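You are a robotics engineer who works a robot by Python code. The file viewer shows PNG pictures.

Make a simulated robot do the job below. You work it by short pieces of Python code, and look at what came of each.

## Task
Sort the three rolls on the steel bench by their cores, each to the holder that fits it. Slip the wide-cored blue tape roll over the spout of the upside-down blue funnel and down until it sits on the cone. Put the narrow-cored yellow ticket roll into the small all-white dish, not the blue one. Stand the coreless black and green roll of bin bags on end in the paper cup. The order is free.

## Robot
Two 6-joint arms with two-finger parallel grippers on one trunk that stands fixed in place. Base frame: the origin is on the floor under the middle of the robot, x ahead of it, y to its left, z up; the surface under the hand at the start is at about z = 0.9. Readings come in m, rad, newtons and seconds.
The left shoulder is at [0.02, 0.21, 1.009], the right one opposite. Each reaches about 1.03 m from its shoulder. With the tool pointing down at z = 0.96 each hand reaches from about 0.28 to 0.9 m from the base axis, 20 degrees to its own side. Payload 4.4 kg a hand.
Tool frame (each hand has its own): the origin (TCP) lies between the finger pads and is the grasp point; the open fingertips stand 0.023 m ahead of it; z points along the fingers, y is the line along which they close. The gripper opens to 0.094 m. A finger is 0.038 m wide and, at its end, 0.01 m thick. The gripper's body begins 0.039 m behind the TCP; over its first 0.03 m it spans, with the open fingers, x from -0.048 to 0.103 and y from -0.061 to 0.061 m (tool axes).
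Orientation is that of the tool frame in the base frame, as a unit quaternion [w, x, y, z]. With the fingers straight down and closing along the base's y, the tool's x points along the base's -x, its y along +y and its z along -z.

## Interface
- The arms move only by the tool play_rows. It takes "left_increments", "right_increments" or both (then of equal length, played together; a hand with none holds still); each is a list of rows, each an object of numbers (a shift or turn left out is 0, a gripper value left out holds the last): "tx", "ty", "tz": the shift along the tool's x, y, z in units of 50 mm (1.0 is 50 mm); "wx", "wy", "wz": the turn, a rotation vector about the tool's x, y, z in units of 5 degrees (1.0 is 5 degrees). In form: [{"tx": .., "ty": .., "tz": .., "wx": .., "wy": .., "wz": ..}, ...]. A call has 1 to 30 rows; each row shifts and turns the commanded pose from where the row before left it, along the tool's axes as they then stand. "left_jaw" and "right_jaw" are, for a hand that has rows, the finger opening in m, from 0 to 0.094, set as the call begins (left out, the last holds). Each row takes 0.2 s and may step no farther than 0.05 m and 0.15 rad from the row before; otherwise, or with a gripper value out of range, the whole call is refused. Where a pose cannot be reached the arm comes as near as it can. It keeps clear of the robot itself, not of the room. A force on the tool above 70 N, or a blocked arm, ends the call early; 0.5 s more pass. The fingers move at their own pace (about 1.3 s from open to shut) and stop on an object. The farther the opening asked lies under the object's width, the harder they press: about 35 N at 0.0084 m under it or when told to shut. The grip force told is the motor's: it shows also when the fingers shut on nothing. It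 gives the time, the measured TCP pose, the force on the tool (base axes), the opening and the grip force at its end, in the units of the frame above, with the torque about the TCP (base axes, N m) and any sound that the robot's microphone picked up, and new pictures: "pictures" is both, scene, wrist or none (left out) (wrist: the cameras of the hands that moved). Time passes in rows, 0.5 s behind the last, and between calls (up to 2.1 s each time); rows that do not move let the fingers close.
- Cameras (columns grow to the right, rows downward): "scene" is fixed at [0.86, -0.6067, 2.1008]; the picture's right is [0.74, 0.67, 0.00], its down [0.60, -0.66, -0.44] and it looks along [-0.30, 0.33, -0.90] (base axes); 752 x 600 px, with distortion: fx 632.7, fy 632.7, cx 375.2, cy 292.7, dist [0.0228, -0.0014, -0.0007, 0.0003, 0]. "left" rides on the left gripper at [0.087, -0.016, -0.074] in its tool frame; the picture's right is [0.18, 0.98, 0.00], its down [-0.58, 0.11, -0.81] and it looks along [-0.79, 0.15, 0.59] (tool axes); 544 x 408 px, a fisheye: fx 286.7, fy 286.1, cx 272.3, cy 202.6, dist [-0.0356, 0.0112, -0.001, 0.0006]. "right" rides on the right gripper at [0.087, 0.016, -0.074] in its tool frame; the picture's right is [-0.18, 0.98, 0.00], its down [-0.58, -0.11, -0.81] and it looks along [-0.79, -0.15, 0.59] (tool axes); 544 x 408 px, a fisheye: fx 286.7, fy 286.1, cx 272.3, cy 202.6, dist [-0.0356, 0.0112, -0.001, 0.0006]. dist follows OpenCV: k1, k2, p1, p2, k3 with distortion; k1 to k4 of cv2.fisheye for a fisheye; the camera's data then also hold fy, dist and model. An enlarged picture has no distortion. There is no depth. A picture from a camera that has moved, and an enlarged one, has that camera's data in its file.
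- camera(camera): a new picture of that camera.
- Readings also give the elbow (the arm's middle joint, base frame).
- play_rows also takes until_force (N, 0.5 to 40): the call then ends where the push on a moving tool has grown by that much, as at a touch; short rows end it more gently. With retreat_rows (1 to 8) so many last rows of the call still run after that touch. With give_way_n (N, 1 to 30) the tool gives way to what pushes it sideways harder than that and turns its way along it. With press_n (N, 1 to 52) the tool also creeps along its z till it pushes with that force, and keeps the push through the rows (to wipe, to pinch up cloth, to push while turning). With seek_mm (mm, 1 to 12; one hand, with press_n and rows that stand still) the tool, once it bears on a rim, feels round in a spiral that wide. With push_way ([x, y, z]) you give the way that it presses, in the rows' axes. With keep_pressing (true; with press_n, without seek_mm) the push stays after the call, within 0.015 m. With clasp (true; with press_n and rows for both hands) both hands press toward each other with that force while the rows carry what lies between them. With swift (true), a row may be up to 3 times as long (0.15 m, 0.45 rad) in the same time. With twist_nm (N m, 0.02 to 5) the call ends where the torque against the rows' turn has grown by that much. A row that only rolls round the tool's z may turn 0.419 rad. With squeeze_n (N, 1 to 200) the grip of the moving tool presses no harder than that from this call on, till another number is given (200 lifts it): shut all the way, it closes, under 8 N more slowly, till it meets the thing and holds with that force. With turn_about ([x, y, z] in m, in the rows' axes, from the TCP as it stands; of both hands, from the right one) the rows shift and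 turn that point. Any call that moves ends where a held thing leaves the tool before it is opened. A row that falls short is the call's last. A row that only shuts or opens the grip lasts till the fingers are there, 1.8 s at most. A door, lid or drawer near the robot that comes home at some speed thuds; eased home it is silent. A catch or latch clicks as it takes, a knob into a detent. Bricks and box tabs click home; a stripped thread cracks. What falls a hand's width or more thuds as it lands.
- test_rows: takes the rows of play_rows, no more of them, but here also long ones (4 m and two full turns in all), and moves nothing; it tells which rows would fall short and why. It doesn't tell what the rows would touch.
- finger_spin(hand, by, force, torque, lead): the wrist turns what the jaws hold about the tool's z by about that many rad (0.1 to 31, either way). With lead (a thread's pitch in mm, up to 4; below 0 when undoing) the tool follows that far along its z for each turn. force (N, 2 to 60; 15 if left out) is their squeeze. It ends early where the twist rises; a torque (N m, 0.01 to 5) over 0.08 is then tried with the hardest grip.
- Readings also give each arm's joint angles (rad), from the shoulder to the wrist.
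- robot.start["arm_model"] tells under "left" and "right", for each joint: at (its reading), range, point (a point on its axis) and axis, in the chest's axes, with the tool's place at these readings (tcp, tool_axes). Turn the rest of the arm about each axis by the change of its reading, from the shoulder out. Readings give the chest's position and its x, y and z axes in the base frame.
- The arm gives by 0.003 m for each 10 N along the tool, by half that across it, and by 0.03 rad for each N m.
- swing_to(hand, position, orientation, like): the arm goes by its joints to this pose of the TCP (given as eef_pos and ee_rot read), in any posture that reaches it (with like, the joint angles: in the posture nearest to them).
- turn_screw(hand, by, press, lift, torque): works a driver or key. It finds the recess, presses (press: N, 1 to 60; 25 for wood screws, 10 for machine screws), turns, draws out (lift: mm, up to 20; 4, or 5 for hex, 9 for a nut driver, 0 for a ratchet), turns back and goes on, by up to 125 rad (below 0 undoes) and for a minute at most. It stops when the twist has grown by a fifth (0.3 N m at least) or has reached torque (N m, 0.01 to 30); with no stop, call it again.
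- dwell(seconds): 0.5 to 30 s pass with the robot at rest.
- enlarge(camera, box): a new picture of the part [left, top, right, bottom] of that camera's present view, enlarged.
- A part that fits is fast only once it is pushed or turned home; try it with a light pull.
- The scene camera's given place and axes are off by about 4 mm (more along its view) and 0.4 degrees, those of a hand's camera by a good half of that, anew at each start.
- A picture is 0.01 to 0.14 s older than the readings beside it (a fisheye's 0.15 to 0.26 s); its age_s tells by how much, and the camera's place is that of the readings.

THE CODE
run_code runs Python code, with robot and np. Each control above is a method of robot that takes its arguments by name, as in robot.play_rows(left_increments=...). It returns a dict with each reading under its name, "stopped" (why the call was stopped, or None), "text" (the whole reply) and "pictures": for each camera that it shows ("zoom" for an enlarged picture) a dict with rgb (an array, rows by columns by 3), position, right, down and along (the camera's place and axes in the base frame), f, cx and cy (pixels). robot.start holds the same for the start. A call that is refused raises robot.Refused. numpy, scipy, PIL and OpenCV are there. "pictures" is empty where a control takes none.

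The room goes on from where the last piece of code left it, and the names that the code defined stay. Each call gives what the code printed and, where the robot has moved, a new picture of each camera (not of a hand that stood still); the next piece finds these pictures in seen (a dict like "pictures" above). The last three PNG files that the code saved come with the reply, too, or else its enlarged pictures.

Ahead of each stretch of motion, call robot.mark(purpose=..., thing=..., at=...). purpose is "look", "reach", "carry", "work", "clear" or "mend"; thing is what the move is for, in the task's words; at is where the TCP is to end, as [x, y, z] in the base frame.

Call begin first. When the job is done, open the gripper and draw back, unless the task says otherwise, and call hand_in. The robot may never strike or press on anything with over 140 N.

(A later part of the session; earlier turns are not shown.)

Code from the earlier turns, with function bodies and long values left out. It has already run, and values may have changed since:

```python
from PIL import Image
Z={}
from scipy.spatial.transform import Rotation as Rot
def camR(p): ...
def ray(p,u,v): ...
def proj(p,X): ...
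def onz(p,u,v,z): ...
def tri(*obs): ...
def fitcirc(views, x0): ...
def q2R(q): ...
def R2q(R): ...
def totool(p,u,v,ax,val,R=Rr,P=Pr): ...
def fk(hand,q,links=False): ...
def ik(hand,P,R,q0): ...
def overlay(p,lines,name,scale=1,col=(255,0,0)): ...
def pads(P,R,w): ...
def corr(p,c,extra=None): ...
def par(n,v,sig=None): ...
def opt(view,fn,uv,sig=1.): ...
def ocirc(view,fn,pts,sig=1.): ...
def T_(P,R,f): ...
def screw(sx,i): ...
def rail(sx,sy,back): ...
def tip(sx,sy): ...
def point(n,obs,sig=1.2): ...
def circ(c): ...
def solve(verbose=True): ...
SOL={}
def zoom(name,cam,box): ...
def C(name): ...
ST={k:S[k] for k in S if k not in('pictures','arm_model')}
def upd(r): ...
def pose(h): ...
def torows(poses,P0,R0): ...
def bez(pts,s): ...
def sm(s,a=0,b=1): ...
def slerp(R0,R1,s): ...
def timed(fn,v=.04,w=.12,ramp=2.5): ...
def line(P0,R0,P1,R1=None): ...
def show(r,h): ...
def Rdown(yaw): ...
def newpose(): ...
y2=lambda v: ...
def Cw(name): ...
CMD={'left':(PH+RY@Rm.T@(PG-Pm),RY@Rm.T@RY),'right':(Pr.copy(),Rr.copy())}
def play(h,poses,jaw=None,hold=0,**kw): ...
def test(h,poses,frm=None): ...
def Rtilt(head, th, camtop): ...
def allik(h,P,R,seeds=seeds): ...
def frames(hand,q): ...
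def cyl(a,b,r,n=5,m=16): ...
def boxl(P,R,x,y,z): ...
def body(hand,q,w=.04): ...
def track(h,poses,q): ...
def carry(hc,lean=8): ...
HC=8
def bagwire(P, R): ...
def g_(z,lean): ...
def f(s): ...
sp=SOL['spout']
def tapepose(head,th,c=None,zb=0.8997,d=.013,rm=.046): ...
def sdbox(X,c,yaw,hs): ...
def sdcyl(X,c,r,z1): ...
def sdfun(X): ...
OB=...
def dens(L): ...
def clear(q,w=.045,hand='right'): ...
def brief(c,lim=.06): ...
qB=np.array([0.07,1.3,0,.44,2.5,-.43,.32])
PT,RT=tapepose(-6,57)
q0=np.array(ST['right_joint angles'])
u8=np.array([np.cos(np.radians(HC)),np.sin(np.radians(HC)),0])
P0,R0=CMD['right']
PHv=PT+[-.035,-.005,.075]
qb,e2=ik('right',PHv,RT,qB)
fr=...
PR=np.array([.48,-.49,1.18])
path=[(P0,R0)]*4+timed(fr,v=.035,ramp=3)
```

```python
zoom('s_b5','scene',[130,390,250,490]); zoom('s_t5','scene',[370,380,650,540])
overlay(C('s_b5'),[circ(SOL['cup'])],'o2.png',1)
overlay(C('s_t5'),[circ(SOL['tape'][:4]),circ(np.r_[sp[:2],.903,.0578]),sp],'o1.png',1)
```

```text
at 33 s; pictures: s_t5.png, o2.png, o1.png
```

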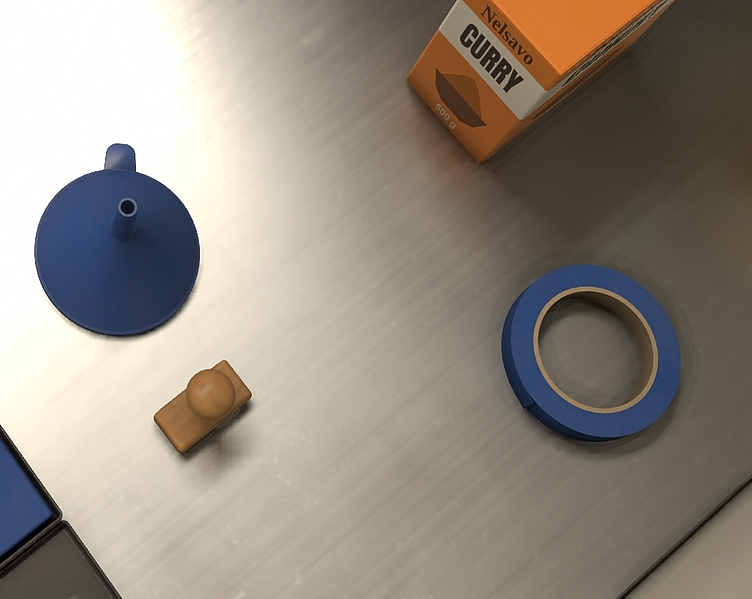

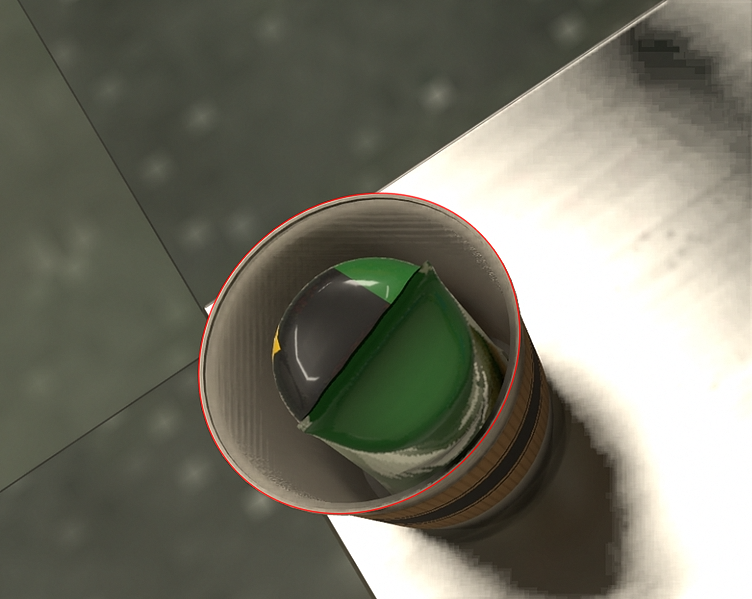

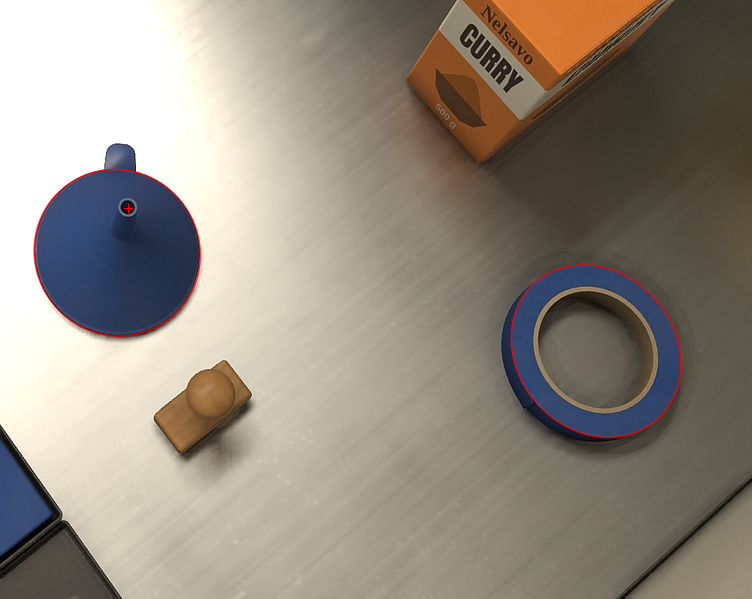

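```python
robot.mark(purpose='reach',thing='blue tape roll',at=PT.tolist())
r=upd(robot.swing_to(hand='right',position=PHv.tolist(),orientation=R2q(RT),like=qb.tolist())); show(r,'right')
CMD['right']=(PHv.copy(),RT.copy())
P,R=pose('right'); print('err',P-PHv,Rot.from_matrix(R@RT.T).as_rotvec(),qb)
```

```text
{'stopped': None, 't': 37.5, 'right_eef_pos': [0.9661, -0.2439, 1.0141], 'right_ee_rot': [0.024, 0.878, -0.049, 0.476], 'right_ft_force': [-0.6, 0.1, -0.4], 'right_torque': [0.01, 0.01, 0.05], 'right_grip_width': 0.078, 'right_grip_force': 0.0, 'right_joint angles': [0.049, 1.093, 0.0, 0.682, 2.491, -0.387, 0.351], 'right_elbow': [0.4532, -0.2919, 1.1701]}
[]
err [ 0.0005  0.0003 -0.0001] [ 0.0046  0.001  -0.0043] [ 0.0491  1.0919  0.      0.6839  2.491  -0.3854  0.3434]
at 37 s; pictures: scene, right
```

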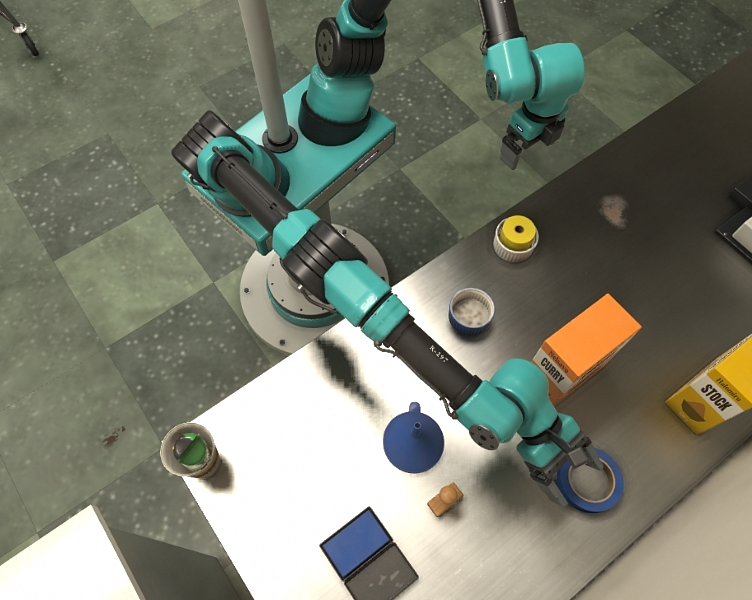

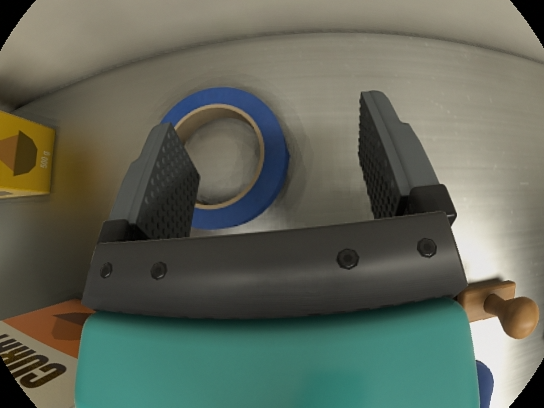

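```python
pz=newpose()
Z['r_t6']=dict(robot.camera(camera='right')['pictures']['right'],cam='right',pose=pz)
zoom('r_t7','right',[70,0,330,140])['pose']=pz; zoom('s_t6','scene',[400,320,680,545])
T=SOL['tape']
overlay(Cw('r_t7'),[circ(T[:4]),circ(T[[0,1,2,4]]),circ(np.r_[T[:2],.8997,T[3]])],'o1.png',2)
overlay(C('s_t6'),[circ(T[:4])],'o2.png',1)
```

```text
at 37 s; pictures: s_t6.png, o1.png, o2.png
```

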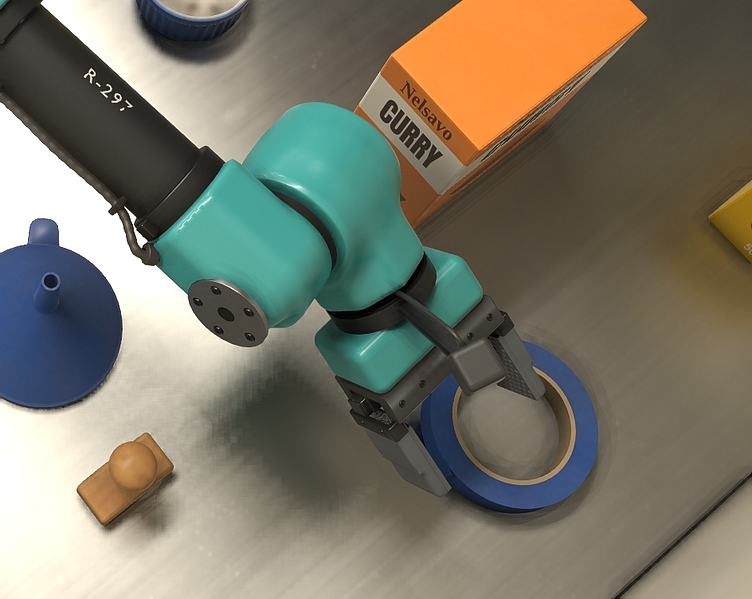

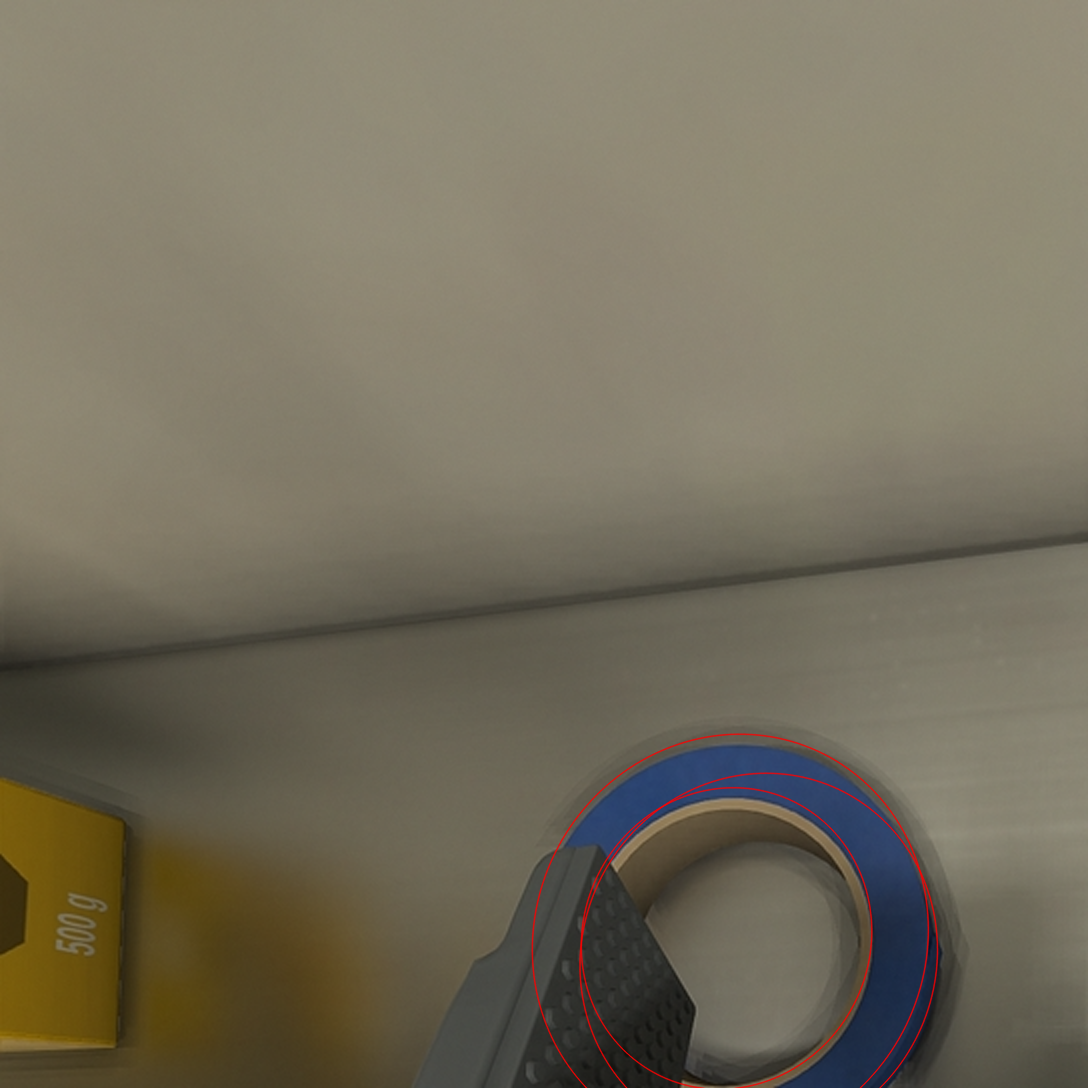

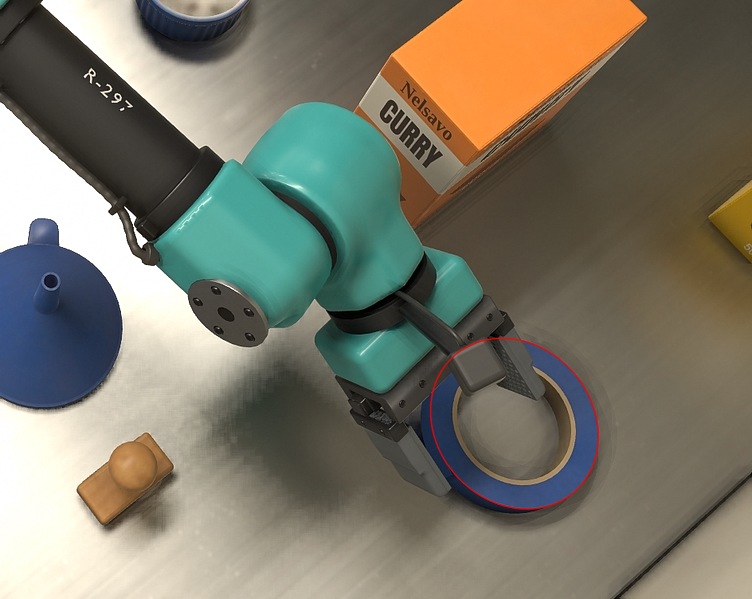

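```python
zoom('r_t8','right',[145,78,300,235])['pose']=pz
Image.fromarray(Z['r_t8']['rgb']).resize((1088,1088),Image.BICUBIC).save('o1.png')
zoom('s_t8','scene',[520,420,640,520])
```

```text
at 37 s; pictures: r_t8.png, o1.png, s_t8.png
```

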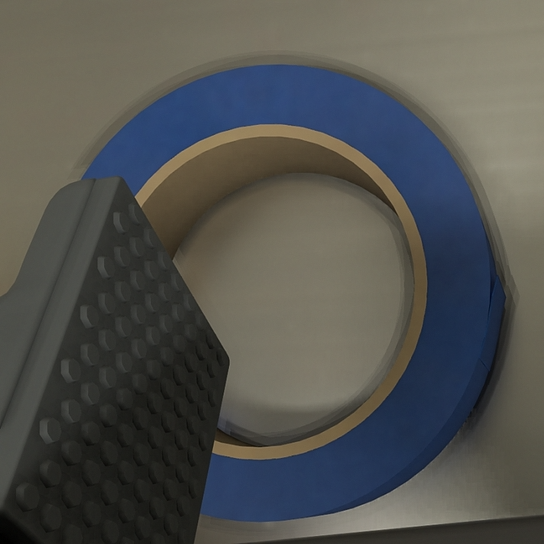

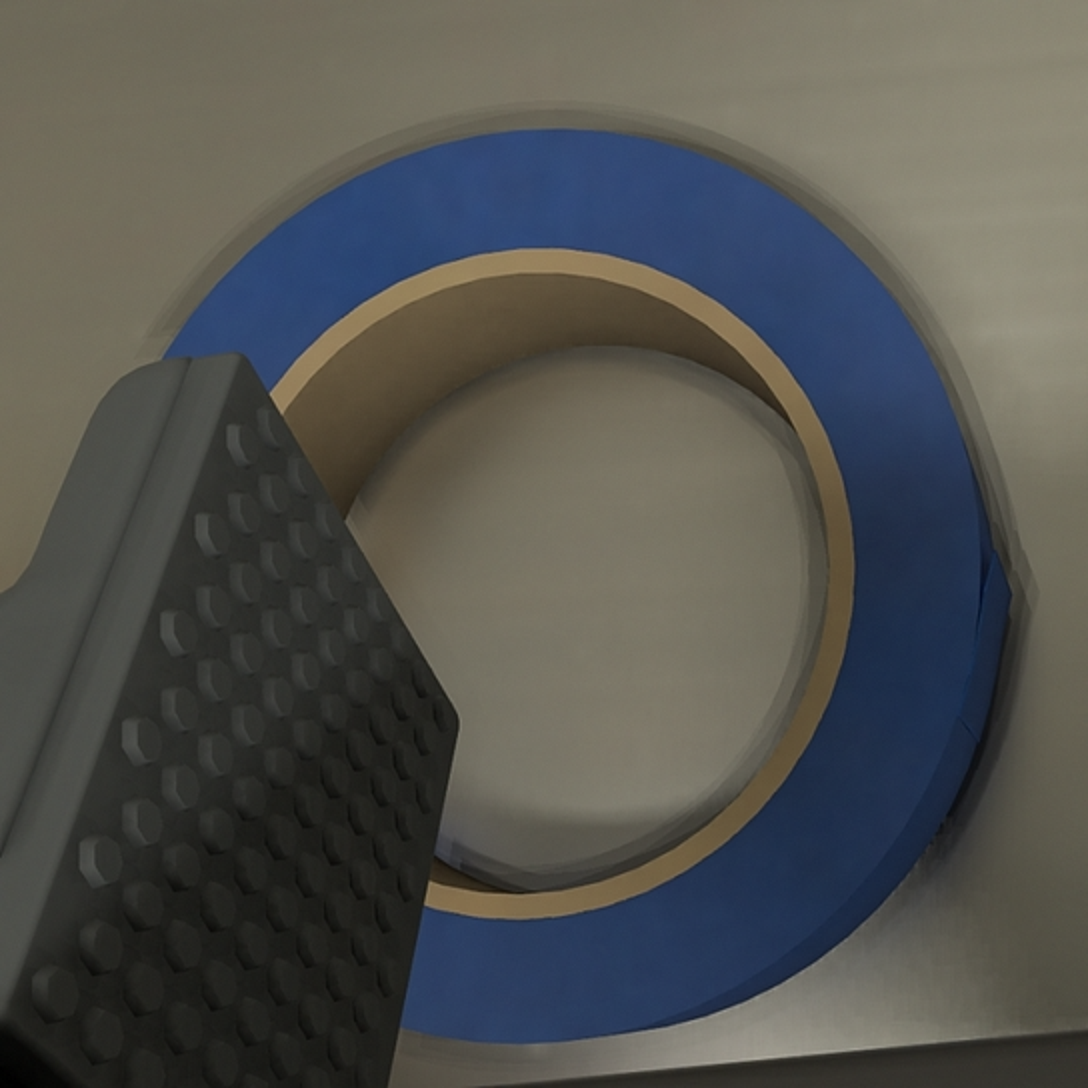

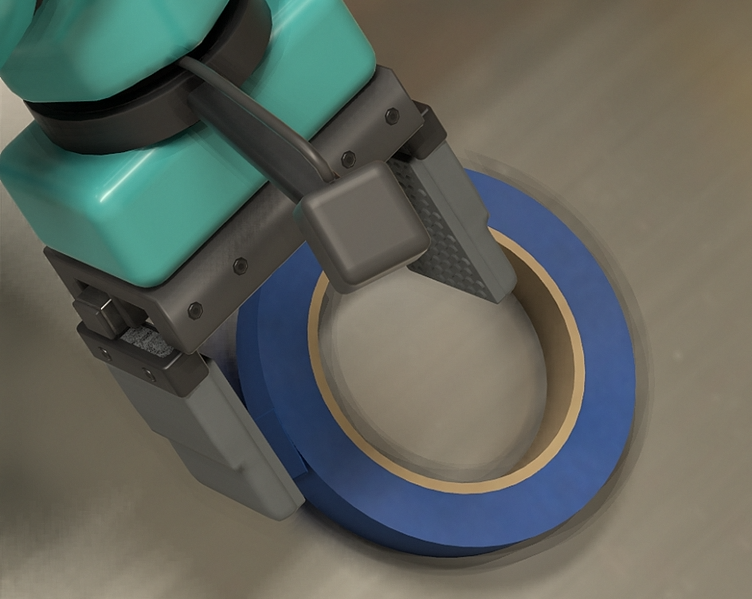

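```python
h2=lambda L:[((u-.5)/2,(v-.5)/2) for u,v in L]
ocirc('r_t8',lambda v:v['tape'][:4],h2([(165,357),(300,218),(560,128),(800,212),(945,390),(981,590),(900,840),(530,1043)]),1.2)
ocirc('r_t8',lambda v:v['tape'][[0,1,2,4]],h2([(275,392),(400,285),(545,248),(760,335),(854,570),(770,800),(520,919)]),1.2)
par('tin',.038)
ocirc('r_t8',lambda v:np.r_[v['tape'][:3],v['tin']],h2([(290,410),(545,273),(828,570),(520,893)]),1.2)
ocirc('r_t8',lambda v:np.r_[v['tape'][:2],v['zb'],v['tin']],h2([(350,510),(450,392),(600,345),(760,398)]),1.5)
ocirc('s_t8',lambda v:v['tape'][:4],[(636,380),(470,547),(258,340),(585,238)],2)
ocirc('s_t8',lambda v:np.r_[v['tape'][:2],v['zb'],v['tin']],[(547,385),(515,297),(520,465)],3)
P,R=pose('right')
for i,uv in [(3,(196,310)),(2,(240,265)),(1,(348,159)),(0,(392,116))]: opt('s_t8',T_(P,R,screw(1,i)),uv,3)
opt('r_f5',lambda v:v['spout'],(179.5,485),1.5)
solve()
```

```text
big circ r_t8 [[82.25, 178.25], [149.75, 108.75]] [ 1.3 -1.2  0.5 -2.3 -0.5  0.4  1.6 -0.7]
scene [-0.0005  0.0032  0.0074 -0.0048 -0.0029 -0.0092] +- [1.5 1.4 0.8 1.4 1.4 0.7]
left [-0.0004 -0.0028  0.0025  0.0027 -0.0009  0.0019] +- [0.2 0.4 0.5 1.5 1.1 1.5]
right [ 0.0018  0.0044  0.0059  0.0025  0.004  -0.0027] +- [0.2 0.4 0.5 1.6 1.3 1.5]
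g [ 0.0259  0.0216  0.0393 -0.0478  0.0469 -0.0577  0.0252] +- [0.5 0.2 0.3 0.5 0.4 0.5 0.6]
zb [0.8988] +- [1.]
tip [0.018  0.0235] +- [0.5 0.7]
yel [ 0.5274 -0.3232  0.9561  0.0338] +- [0.4 0.5 0.7 0.2]
spout [ 0.7287 -0.3589  1.0243] +- [0.6 0.5 1.2]
b1 [ 0.4954 -0.5457  0.9209] +- [0.6 0.7 1.5]
b2 [ 0.5139 -0.4972  0.9221] +- [0.6 0.6 1.4]
b3 [ 0.6917 -0.5643  0.9231] +- [0.6 0.5 1.5]
b4 [ 0.6735 -0.6122  0.9218] +- [0.6 0.6 1.7]
corner [ 0.3813 -0.6804] +- [1.  1.2]
cu1 [ 0.8004 -0.1202  1.0971] +- [3.  1.2 2.4]
cu2 [ 0.8809 -0.1364  1.095 ] +- [3.8 1.4 2.5]
cup [ 0.4682 -0.651   1.0125  0.0449] +- [0.5 0.6 1.4 0.3]
dish [0.6044 0.1093 0.9432 0.0452] +- [0.6 0.9 1.5 0.3]
tape [ 1.0079 -0.1939  0.9225  0.0562  0.0412] +- [0.6 0.5 1.  0.2 0.2]
fun [0.0042 0.0578] +- [2.  0.5]
dishin [0.0401 0.9066 0.0383 0.0428] +- [0.3 2.  0.5 0.6]
cupin [0.9024 0.0296] +- [2.8 0.6]
p1 [-0.0005  0.     -0.0002  0.0001 -0.0011 -0.0004] +- [0.4 0.4 0.5 1.8 2.  2. ]
yel2 [ 0.5816 -0.2842] +- [0.5 0.5]
p2 [-0.     -0.0003  0.      0.0008 -0.      0.0001] +- [0.4 0.5 0.5 1.9 1.8 2. ]
p3 [-0.0001 -0.0001  0.      0.0007 -0.001  -0.001 ] +- [0.5 0.5 0.5 1.9 1.6 2. ]
p4 [ 0.0002 -0.0008 -0.0001  0.0026  0.0014  0.0005] +- [0.4 0.5 0.5 2.2 1.8 2. ]
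tin [0.0381] +- [0.2]
at 37 s; pictures: none, as the robot has not moved
```

```python
sp=SOL['spout']
PT,RT=tapepose(-6,57,zb=.8988,d=.014,rm=.0458); print(PT)
P0,R0=CMD['right']
path=timed(lambda s:(bez([P0,PT+[-.012,0,.05],PT+[-.002,0,.025],PT],s),RT),v=.02,ramp=2)
qs=track('right',path,ST['right_joint angles'])
for (P,R),q in zip(path,qs): print(P.round(3),q.round(2),brief(clear(q[:7],.05),.05))
t=robot.test_rows(right_increments=torows(path,*CMD['right'])); print(t['text'])
if 'every row is in reach' in t['text']:
    r=play('right',path,jaw=0.048)
```

```text
[ 1.0005 -0.2392  0.9373]
[ 0.968 -0.244  1.011] [ 0.05  1.1   0.    0.67  2.5  -0.39  0.33  0.  ] {'curry': (0.048, 'house')}
[ 0.976 -0.242  1.001] [ 0.05  1.14  0.    0.61  2.53 -0.4   0.3   0.  ] {'curry': (0.043, 'house')}
[ 0.985 -0.241  0.986] [ 0.06  1.19  0.    0.54  2.56 -0.41  0.27  0.  ] {'curry': (0.04, 'house')}
[ 0.993 -0.24   0.971] [ 0.07  1.24  0.    0.48  2.59 -0.42  0.23  0.  ] {'curry': (0.039, 'house'), 'bench': (0.042, 'f2')}
[ 0.998 -0.239  0.954] [ 0.07  1.29  0.    0.42  2.61 -0.43  0.21  0.  ] {'curry': (0.038, 'house'), 'funnel': (0.048, 'fore2'), 'bench': (0.026, 'f2')}
[ 1.    -0.239  0.942] [ 0.08  1.31  0.    0.4   2.62 -0.42  0.2   0.  ] {'curry': (0.039, 'house'), 'funnel': (0.041, 'fore2'), 'bench': (0.013, 'f2'), 'stamp': (0.048, 'house')}
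[ 1.    -0.239  0.937] [ 0.08  1.32  0.    0.4   2.62 -0.42  0.2   0.  ] {'curry': (0.039, 'house'), 'funnel': (0.039, 'fore2'), 'bench': (0.009, 'f2'), 'stamp': (0.045, 'house')}
every row is in reach
{'stopped': None, 't': 39.4, 'right_eef_pos': [1.0002, -0.2395, 0.9372], 'right_ee_rot': [0.025, 0.877, -0.048, 0.477], 'right_ft_force': [-0.6, -0.2, -0.4], 'right_torque': [-0.01, 0.0, -0.01], 'right_grip_width': 0.0481, 'right_grip_force': 0.0, 'right_joint angles': [0.079, 1.318, 0.0, 0.401, 2.613, -0.417, 0.208], 'right_elbow': [0.4834, -0.2704, 1.0675], "right joints allow a turn about the tool's z of": [2.793, -3.142]}
["right joints allow a turn about the tool's z of: [2.793, -3.142]"]
err [-0.0003 -0.0003 -0.0001] [ 0.0018 -0.0016 -0.0036]
at 39 s; pictures: scene, right
```

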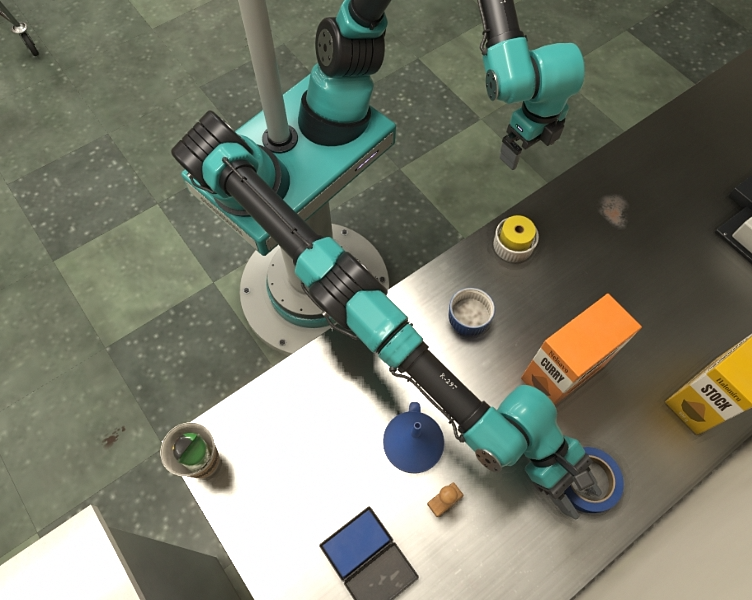

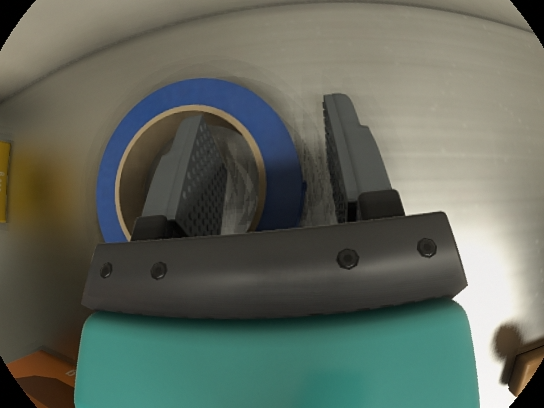

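```python
zoom('r_t9','right',[40,30,380,280]); zoom('s_t9','scene',[510,410,650,530])
P,R=pose('right'); T=SOL['tape']
overlay(Cw('r_t9'),[circ(T[:4]),circ(T[[0,1,2,4]])]+pads(P,R,ST['right_grip_width']),'o1.png',2)
print('corner z',(P+R@[-.019,0,.023]))
```

```text
corner z [ 1.0091 -0.2404  0.9088]
at 39 s; pictures: r_t9.png, s_t9.png, o1.png
```

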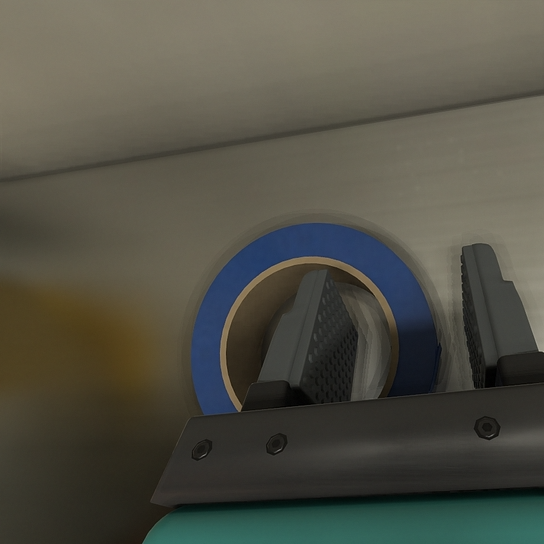

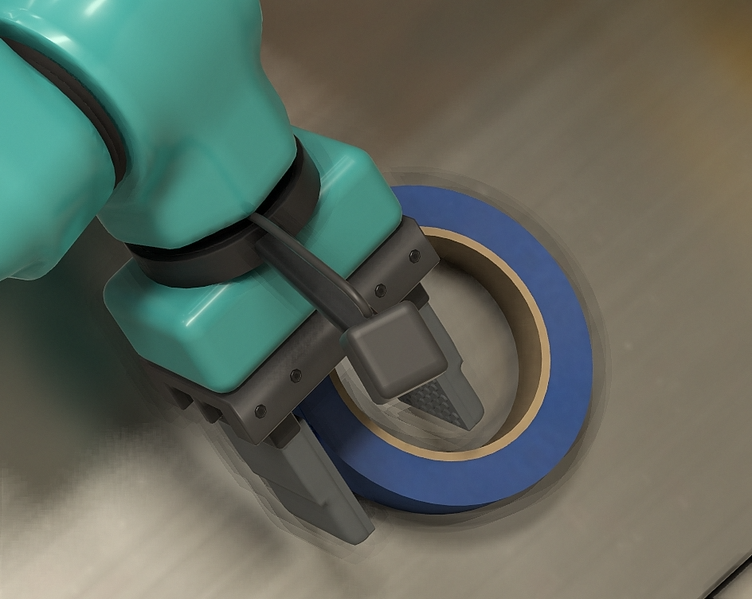

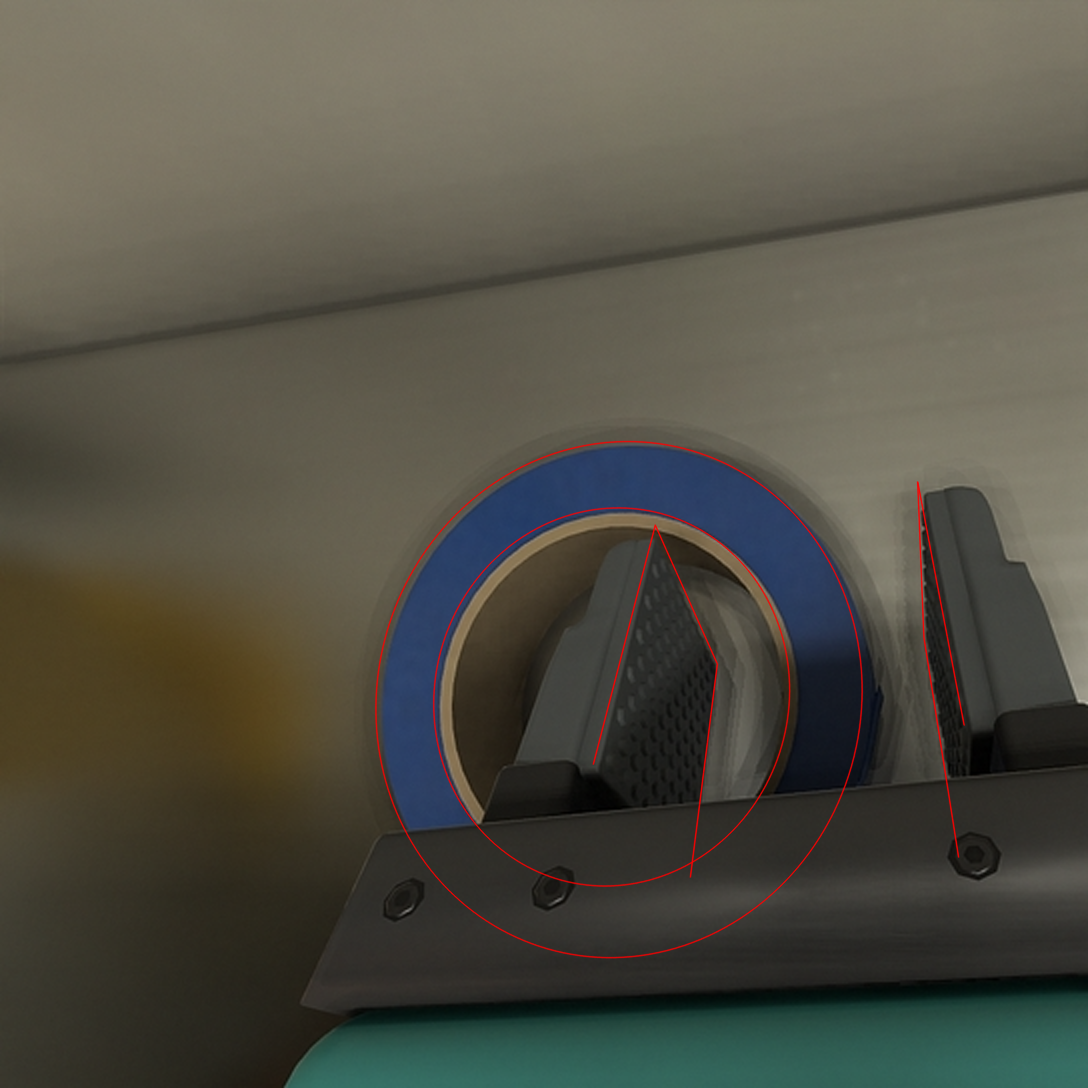

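```python
r=play('right',[],jaw=0.0,hold=1,squeeze_n=28)
```

```text
{'stopped': None, 't': 40.6, 'right_eef_pos': [1.0001, -0.2396, 0.9375], 'right_ee_rot': [0.026, 0.877, -0.048, 0.477], 'right_ft_force': [0.2, 0.0, 0.0], 'right_mean force': [0.11, -0.25, 0.11], 'right_torque': [0.04, -0.01, 0.05], 'right_grip_width': 0.0205, 'right_grip_force': 27.2, 'right_joint angles': [0.079, 1.316, 0.0, 0.403, 2.609, -0.417, 0.209], 'right_elbow': [0.4797, -0.271, 1.069], "right joints allow a turn about the tool's z of": [2.793, -3.142]}
["right joints allow a turn about the tool's z of: [2.793, -3.142]"]
err [-0.0004 -0.0004  0.0002] [ 0.     -0.0015 -0.0045]
at 41 s; pictures: scene, right
```

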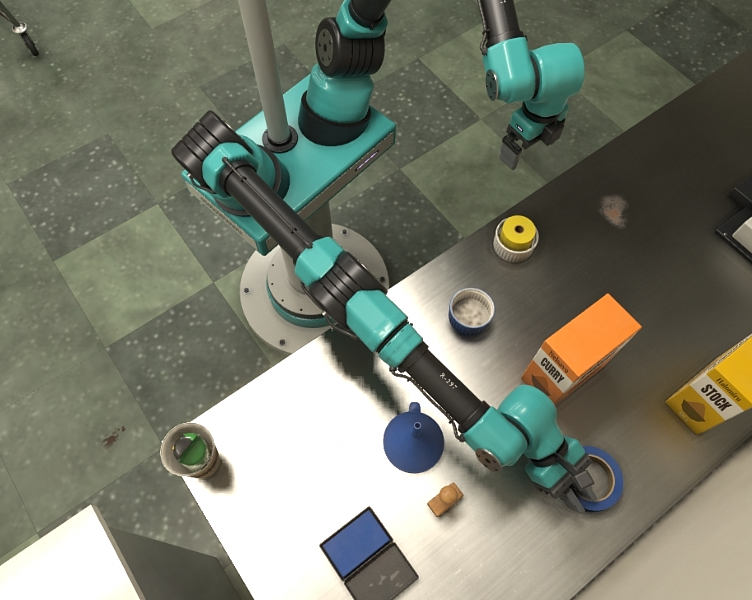

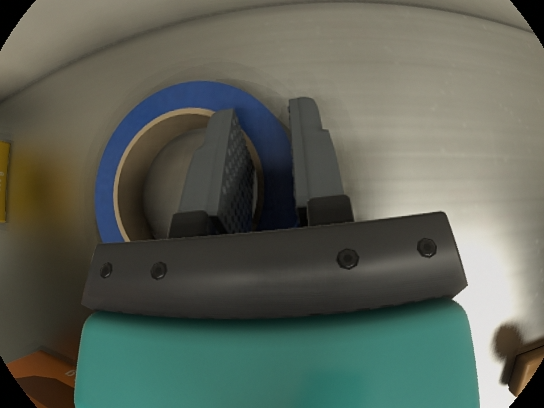

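```python
zoom('r_t10','right',[85,60,340,260]); zoom('s_t10','scene',[510,410,650,530])
P,R=pose('right'); T=SOL['tape']
overlay(Cw('r_t10'),[circ(T[:4]),circ(T[[0,1,2,4]])],'o1.png',2)
Ct=R.T@(np.r_[T[:2],.8988]-P); print(Ct)   # bottom centre of the roll in the tool frame
P0,R0=CMD['right']; C0=P0+R0@Ct
def ftape(s,hf=-35):
    R=Rtilt(-6+(hf+6)*sm(s,.25,1),57,True); Ch=np.r_[sp[:2],1.04]
    return bez([C0,C0+[-.015,-.005,.09],Ch+[.13,0,.055],Ch+[0,0,.04],Ch],s)-R@Ct,R
path=timed(ftape,v=.03,w=.08,ramp=3)
qs=track('right',path,ST['right_joint angles'])
for (P,R),q in zip(path,qs):
    c=P+R@Ct; X=np.concatenate([circ(np.r_[c,.0562]),circ(np.r_[c+[0,0,.024],.0562]),circ(np.r_[c,.038])])
    print(c.round(3),q.round(2),brief(clear(q[:7],.02),.04),{k:round(fn(X).min(),3) for k,fn in OB.items() if fn(X).min()<.04})
test('right',path)
```

```text
[-0.031  -0.0462  0.0234]
[ 1.007 -0.194  0.903] [ 0.08  1.31  0.    0.41  2.62 -0.42  0.2   0.  ] {'curry': (0.039, 'house'), 'bench': (0.013, 'f2')} {'bench': np.float64(0.003)}
[ 1.003 -0.197  0.916] [ 0.08  1.27  0.    0.45  2.61 -0.41  0.21  0.  ] {'bench': (0.027, 'f2')} {'bench': np.float64(0.016)}
[ 0.995 -0.204  0.936] [ 0.08  1.21  0.    0.54  2.58 -0.4   0.24  0.  ] {} {'bench': np.float64(0.036)}
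[ 0.981 -0.217  0.958] [ 0.08  1.13  0.    0.64  2.56 -0.37  0.27  0.  ] {} {}
[ 0.966 -0.23   0.977] [ 0.09  1.06  0.    0.74  2.54 -0.35  0.28  0.  ] {} {}
[ 0.949 -0.245  0.994] [ 0.1   0.99  0.    0.83  2.52 -0.32  0.3   0.  ] {} {}
[ 0.931 -0.26   1.009] [ 0.11  0.92  0.    0.91  2.48 -0.31  0.34  0.  ] {} {}
[ 0.912 -0.274  1.022] [ 0.12  0.86  0.    0.99  2.41 -0.3   0.42  0.  ] {} {}
[ 0.892 -0.288  1.034] [ 0.12  0.79  0.    1.06  2.31 -0.31  0.53  0.  ] {} {}
[ 0.872 -0.302  1.044] [ 0.12  0.74  0.    1.13  2.2  -0.32  0.67  0.  ] {} {}
[ 0.85  -0.315  1.053] [ 0.11  0.68  0.    1.2   2.07 -0.34  0.82  0.  ] {} {}
[ 0.828 -0.327  1.06 ] [ 0.11  0.63  0.    1.27  1.94 -0.38  0.98  0.  ] {} {}
[ 0.805 -0.338  1.064] [ 0.1   0.58  0.    1.34  1.82 -0.43  1.14  0.  ] {} {}
[ 0.781 -0.347  1.066] [ 0.08  0.53  0.    1.42  1.71 -0.49  1.29  0.  ] {} {}
[ 0.756 -0.354  1.063] [ 0.07  0.49  0.    1.5   1.62 -0.55  1.44  0.  ] {} {'funnel': np.float64(0.038)}
[ 0.737 -0.358  1.055] [ 0.06  0.47  0.    1.56  1.55 -0.62  1.56  0.  ] {} {'funnel': np.float64(0.037)}
[ 0.729 -0.359  1.045] [ 0.06  0.47  0.    1.6   1.5  -0.64  1.63  0.  ] {'funnel': (0.034, 'f2')} {'funnel': np.float64(0.035)}
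[ 0.729 -0.359  1.04 ] [ 0.06  0.48  0.    1.61  1.49 -0.64  1.65  0.  ] {'funnel': (0.03, 'f2')} {'funnel': np.float64(0.034)}
18 every row is in reach
at 41 s; pictures: scene, r_t10.png, s_t10.png, o1.png
```

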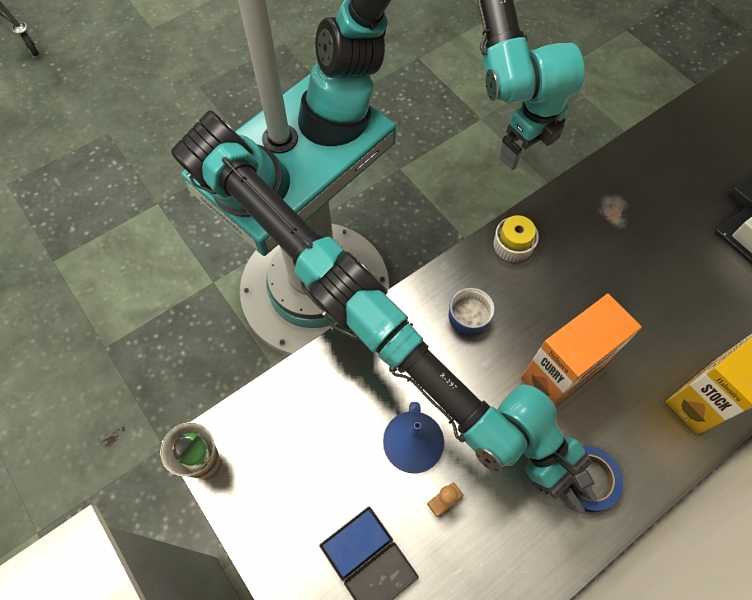

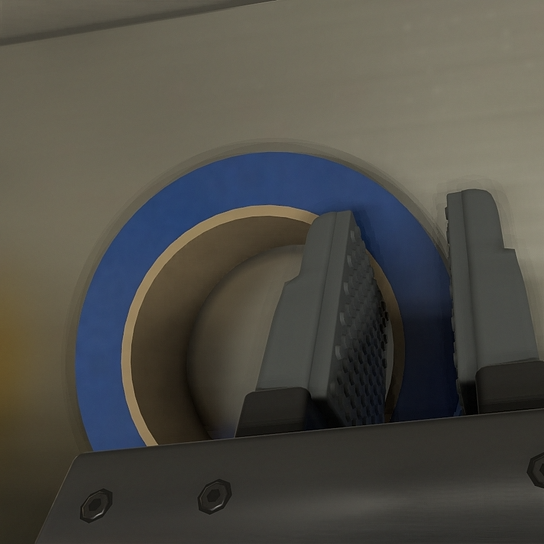

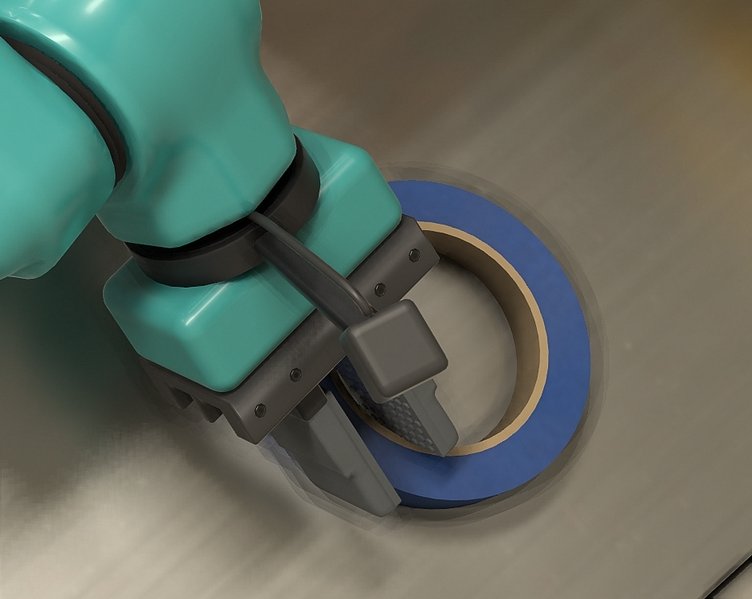

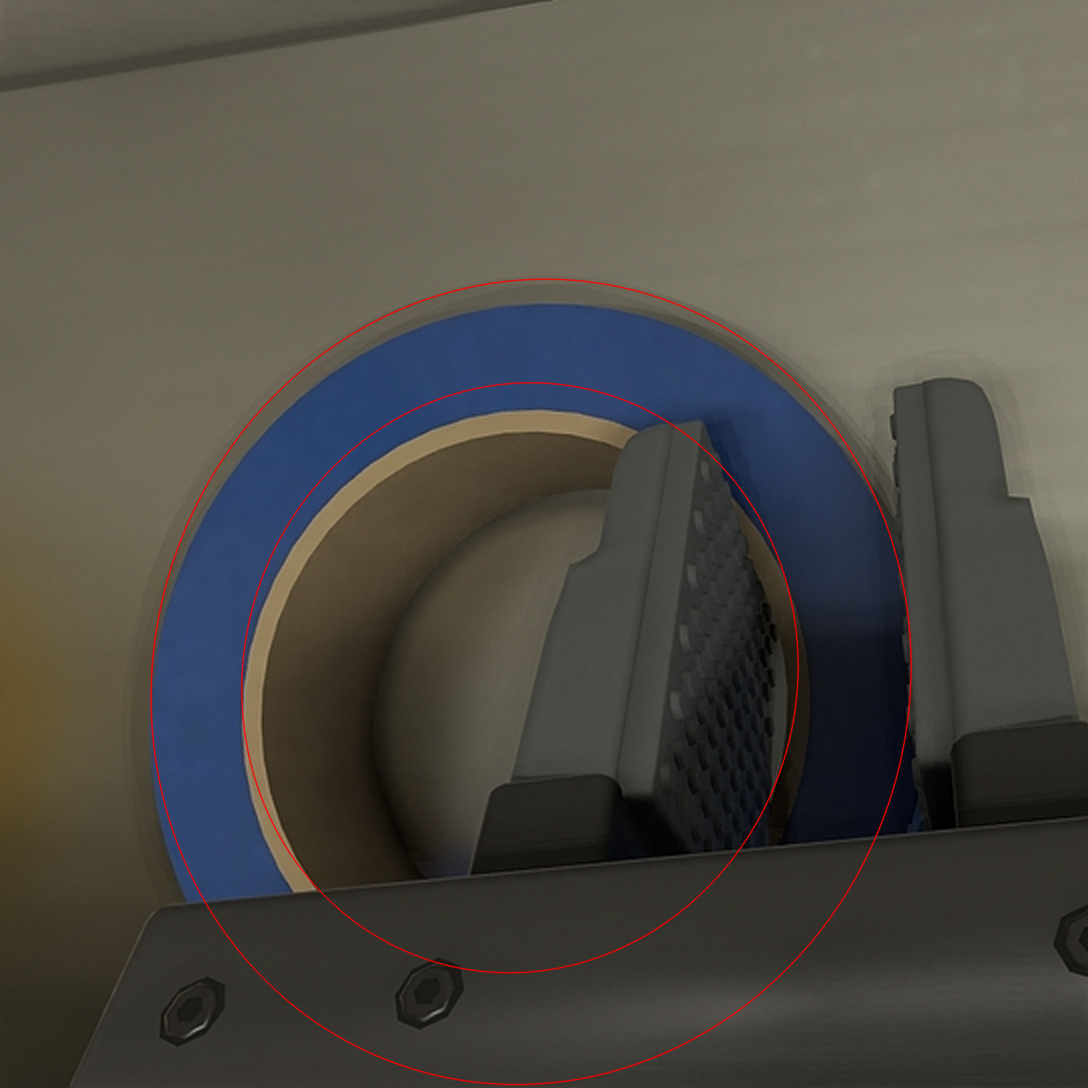

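```python
P,R=pose('right')
Ct=R.T@(np.r_[T[:2]+[-.003,.0005],.8988]-P); P0,R0=CMD['right']; C0=P0+R0@Ct
path=timed(ftape,v=.03,w=.08,ramp=3)
robot.mark(purpose='carry',thing='blue tape roll',at=(path[-1][0]-[0,0,.105]).tolist())
r=play('right',path)
```

```text
{'stopped': None, 't': 44.3, 'right_eef_pos': [0.7011, -0.3977, 1.0793], 'right_ee_rot': [0.142, 0.838, -0.264, 0.456], 'right_ft_force': [-0.7, -0.2, -1.1], 'right_torque': [-0.02, 0.02, 0.0], 'right_grip_width': 0.0201, 'right_grip_force': 26.1, 'right_joint angles': [0.061, 0.476, 0.0, 1.599, 1.491, -0.637, 1.644], 'right_elbow': [0.2722, -0.3613, 1.3741], "right joints allow a turn about the tool's z of": [1.222, -4.538]}
["right joints allow a turn about the tool's z of: [1.222, -4.538]"]
err [-0.0012 -0.0006  0.0006] [ 0.0017 -0.0024  0.002 ]
at 44 s; pictures: scene, right
```

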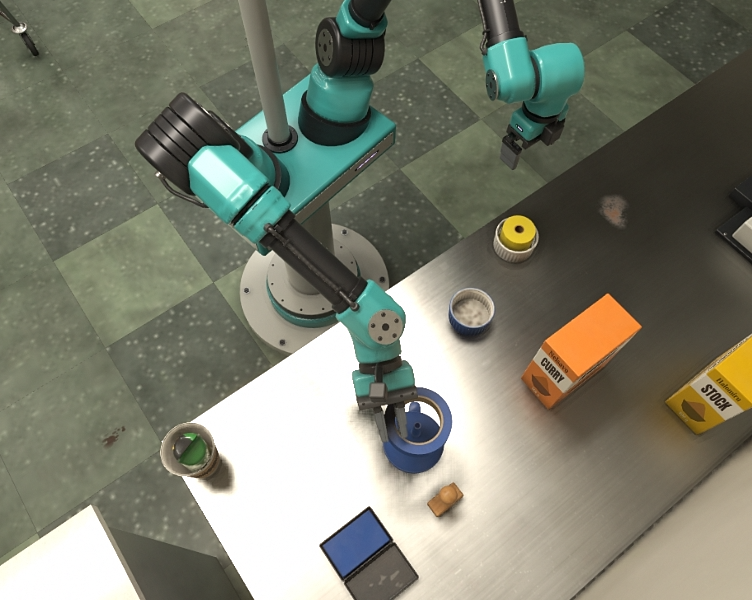

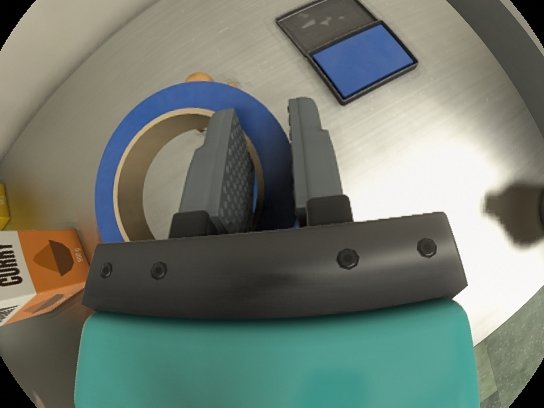

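```python
zoom('r_t11','right',[85,60,340,260]); zoom('s_t11','scene',[350,365,490,485])
P,R=pose('right'); c=P+R@Ct; print(c,sp)
W=[circ(np.r_[c+[0,0,.0237],.0562]),circ(np.r_[c+[0,0,.0237],.0412]),circ(np.r_[c,.0381]),sp,circ(np.r_[sp[:2],.903,.0578])]
overlay(Cw('r_t11'),W,'o1.png',2); overlay(C('s_t11'),W,'o2.png',1)
```

```text
[ 0.7275 -0.3594  1.0407] [ 0.7287 -0.3589  1.0243]
at 44 s; pictures: s_t11.png, o1.png, o2.png
```

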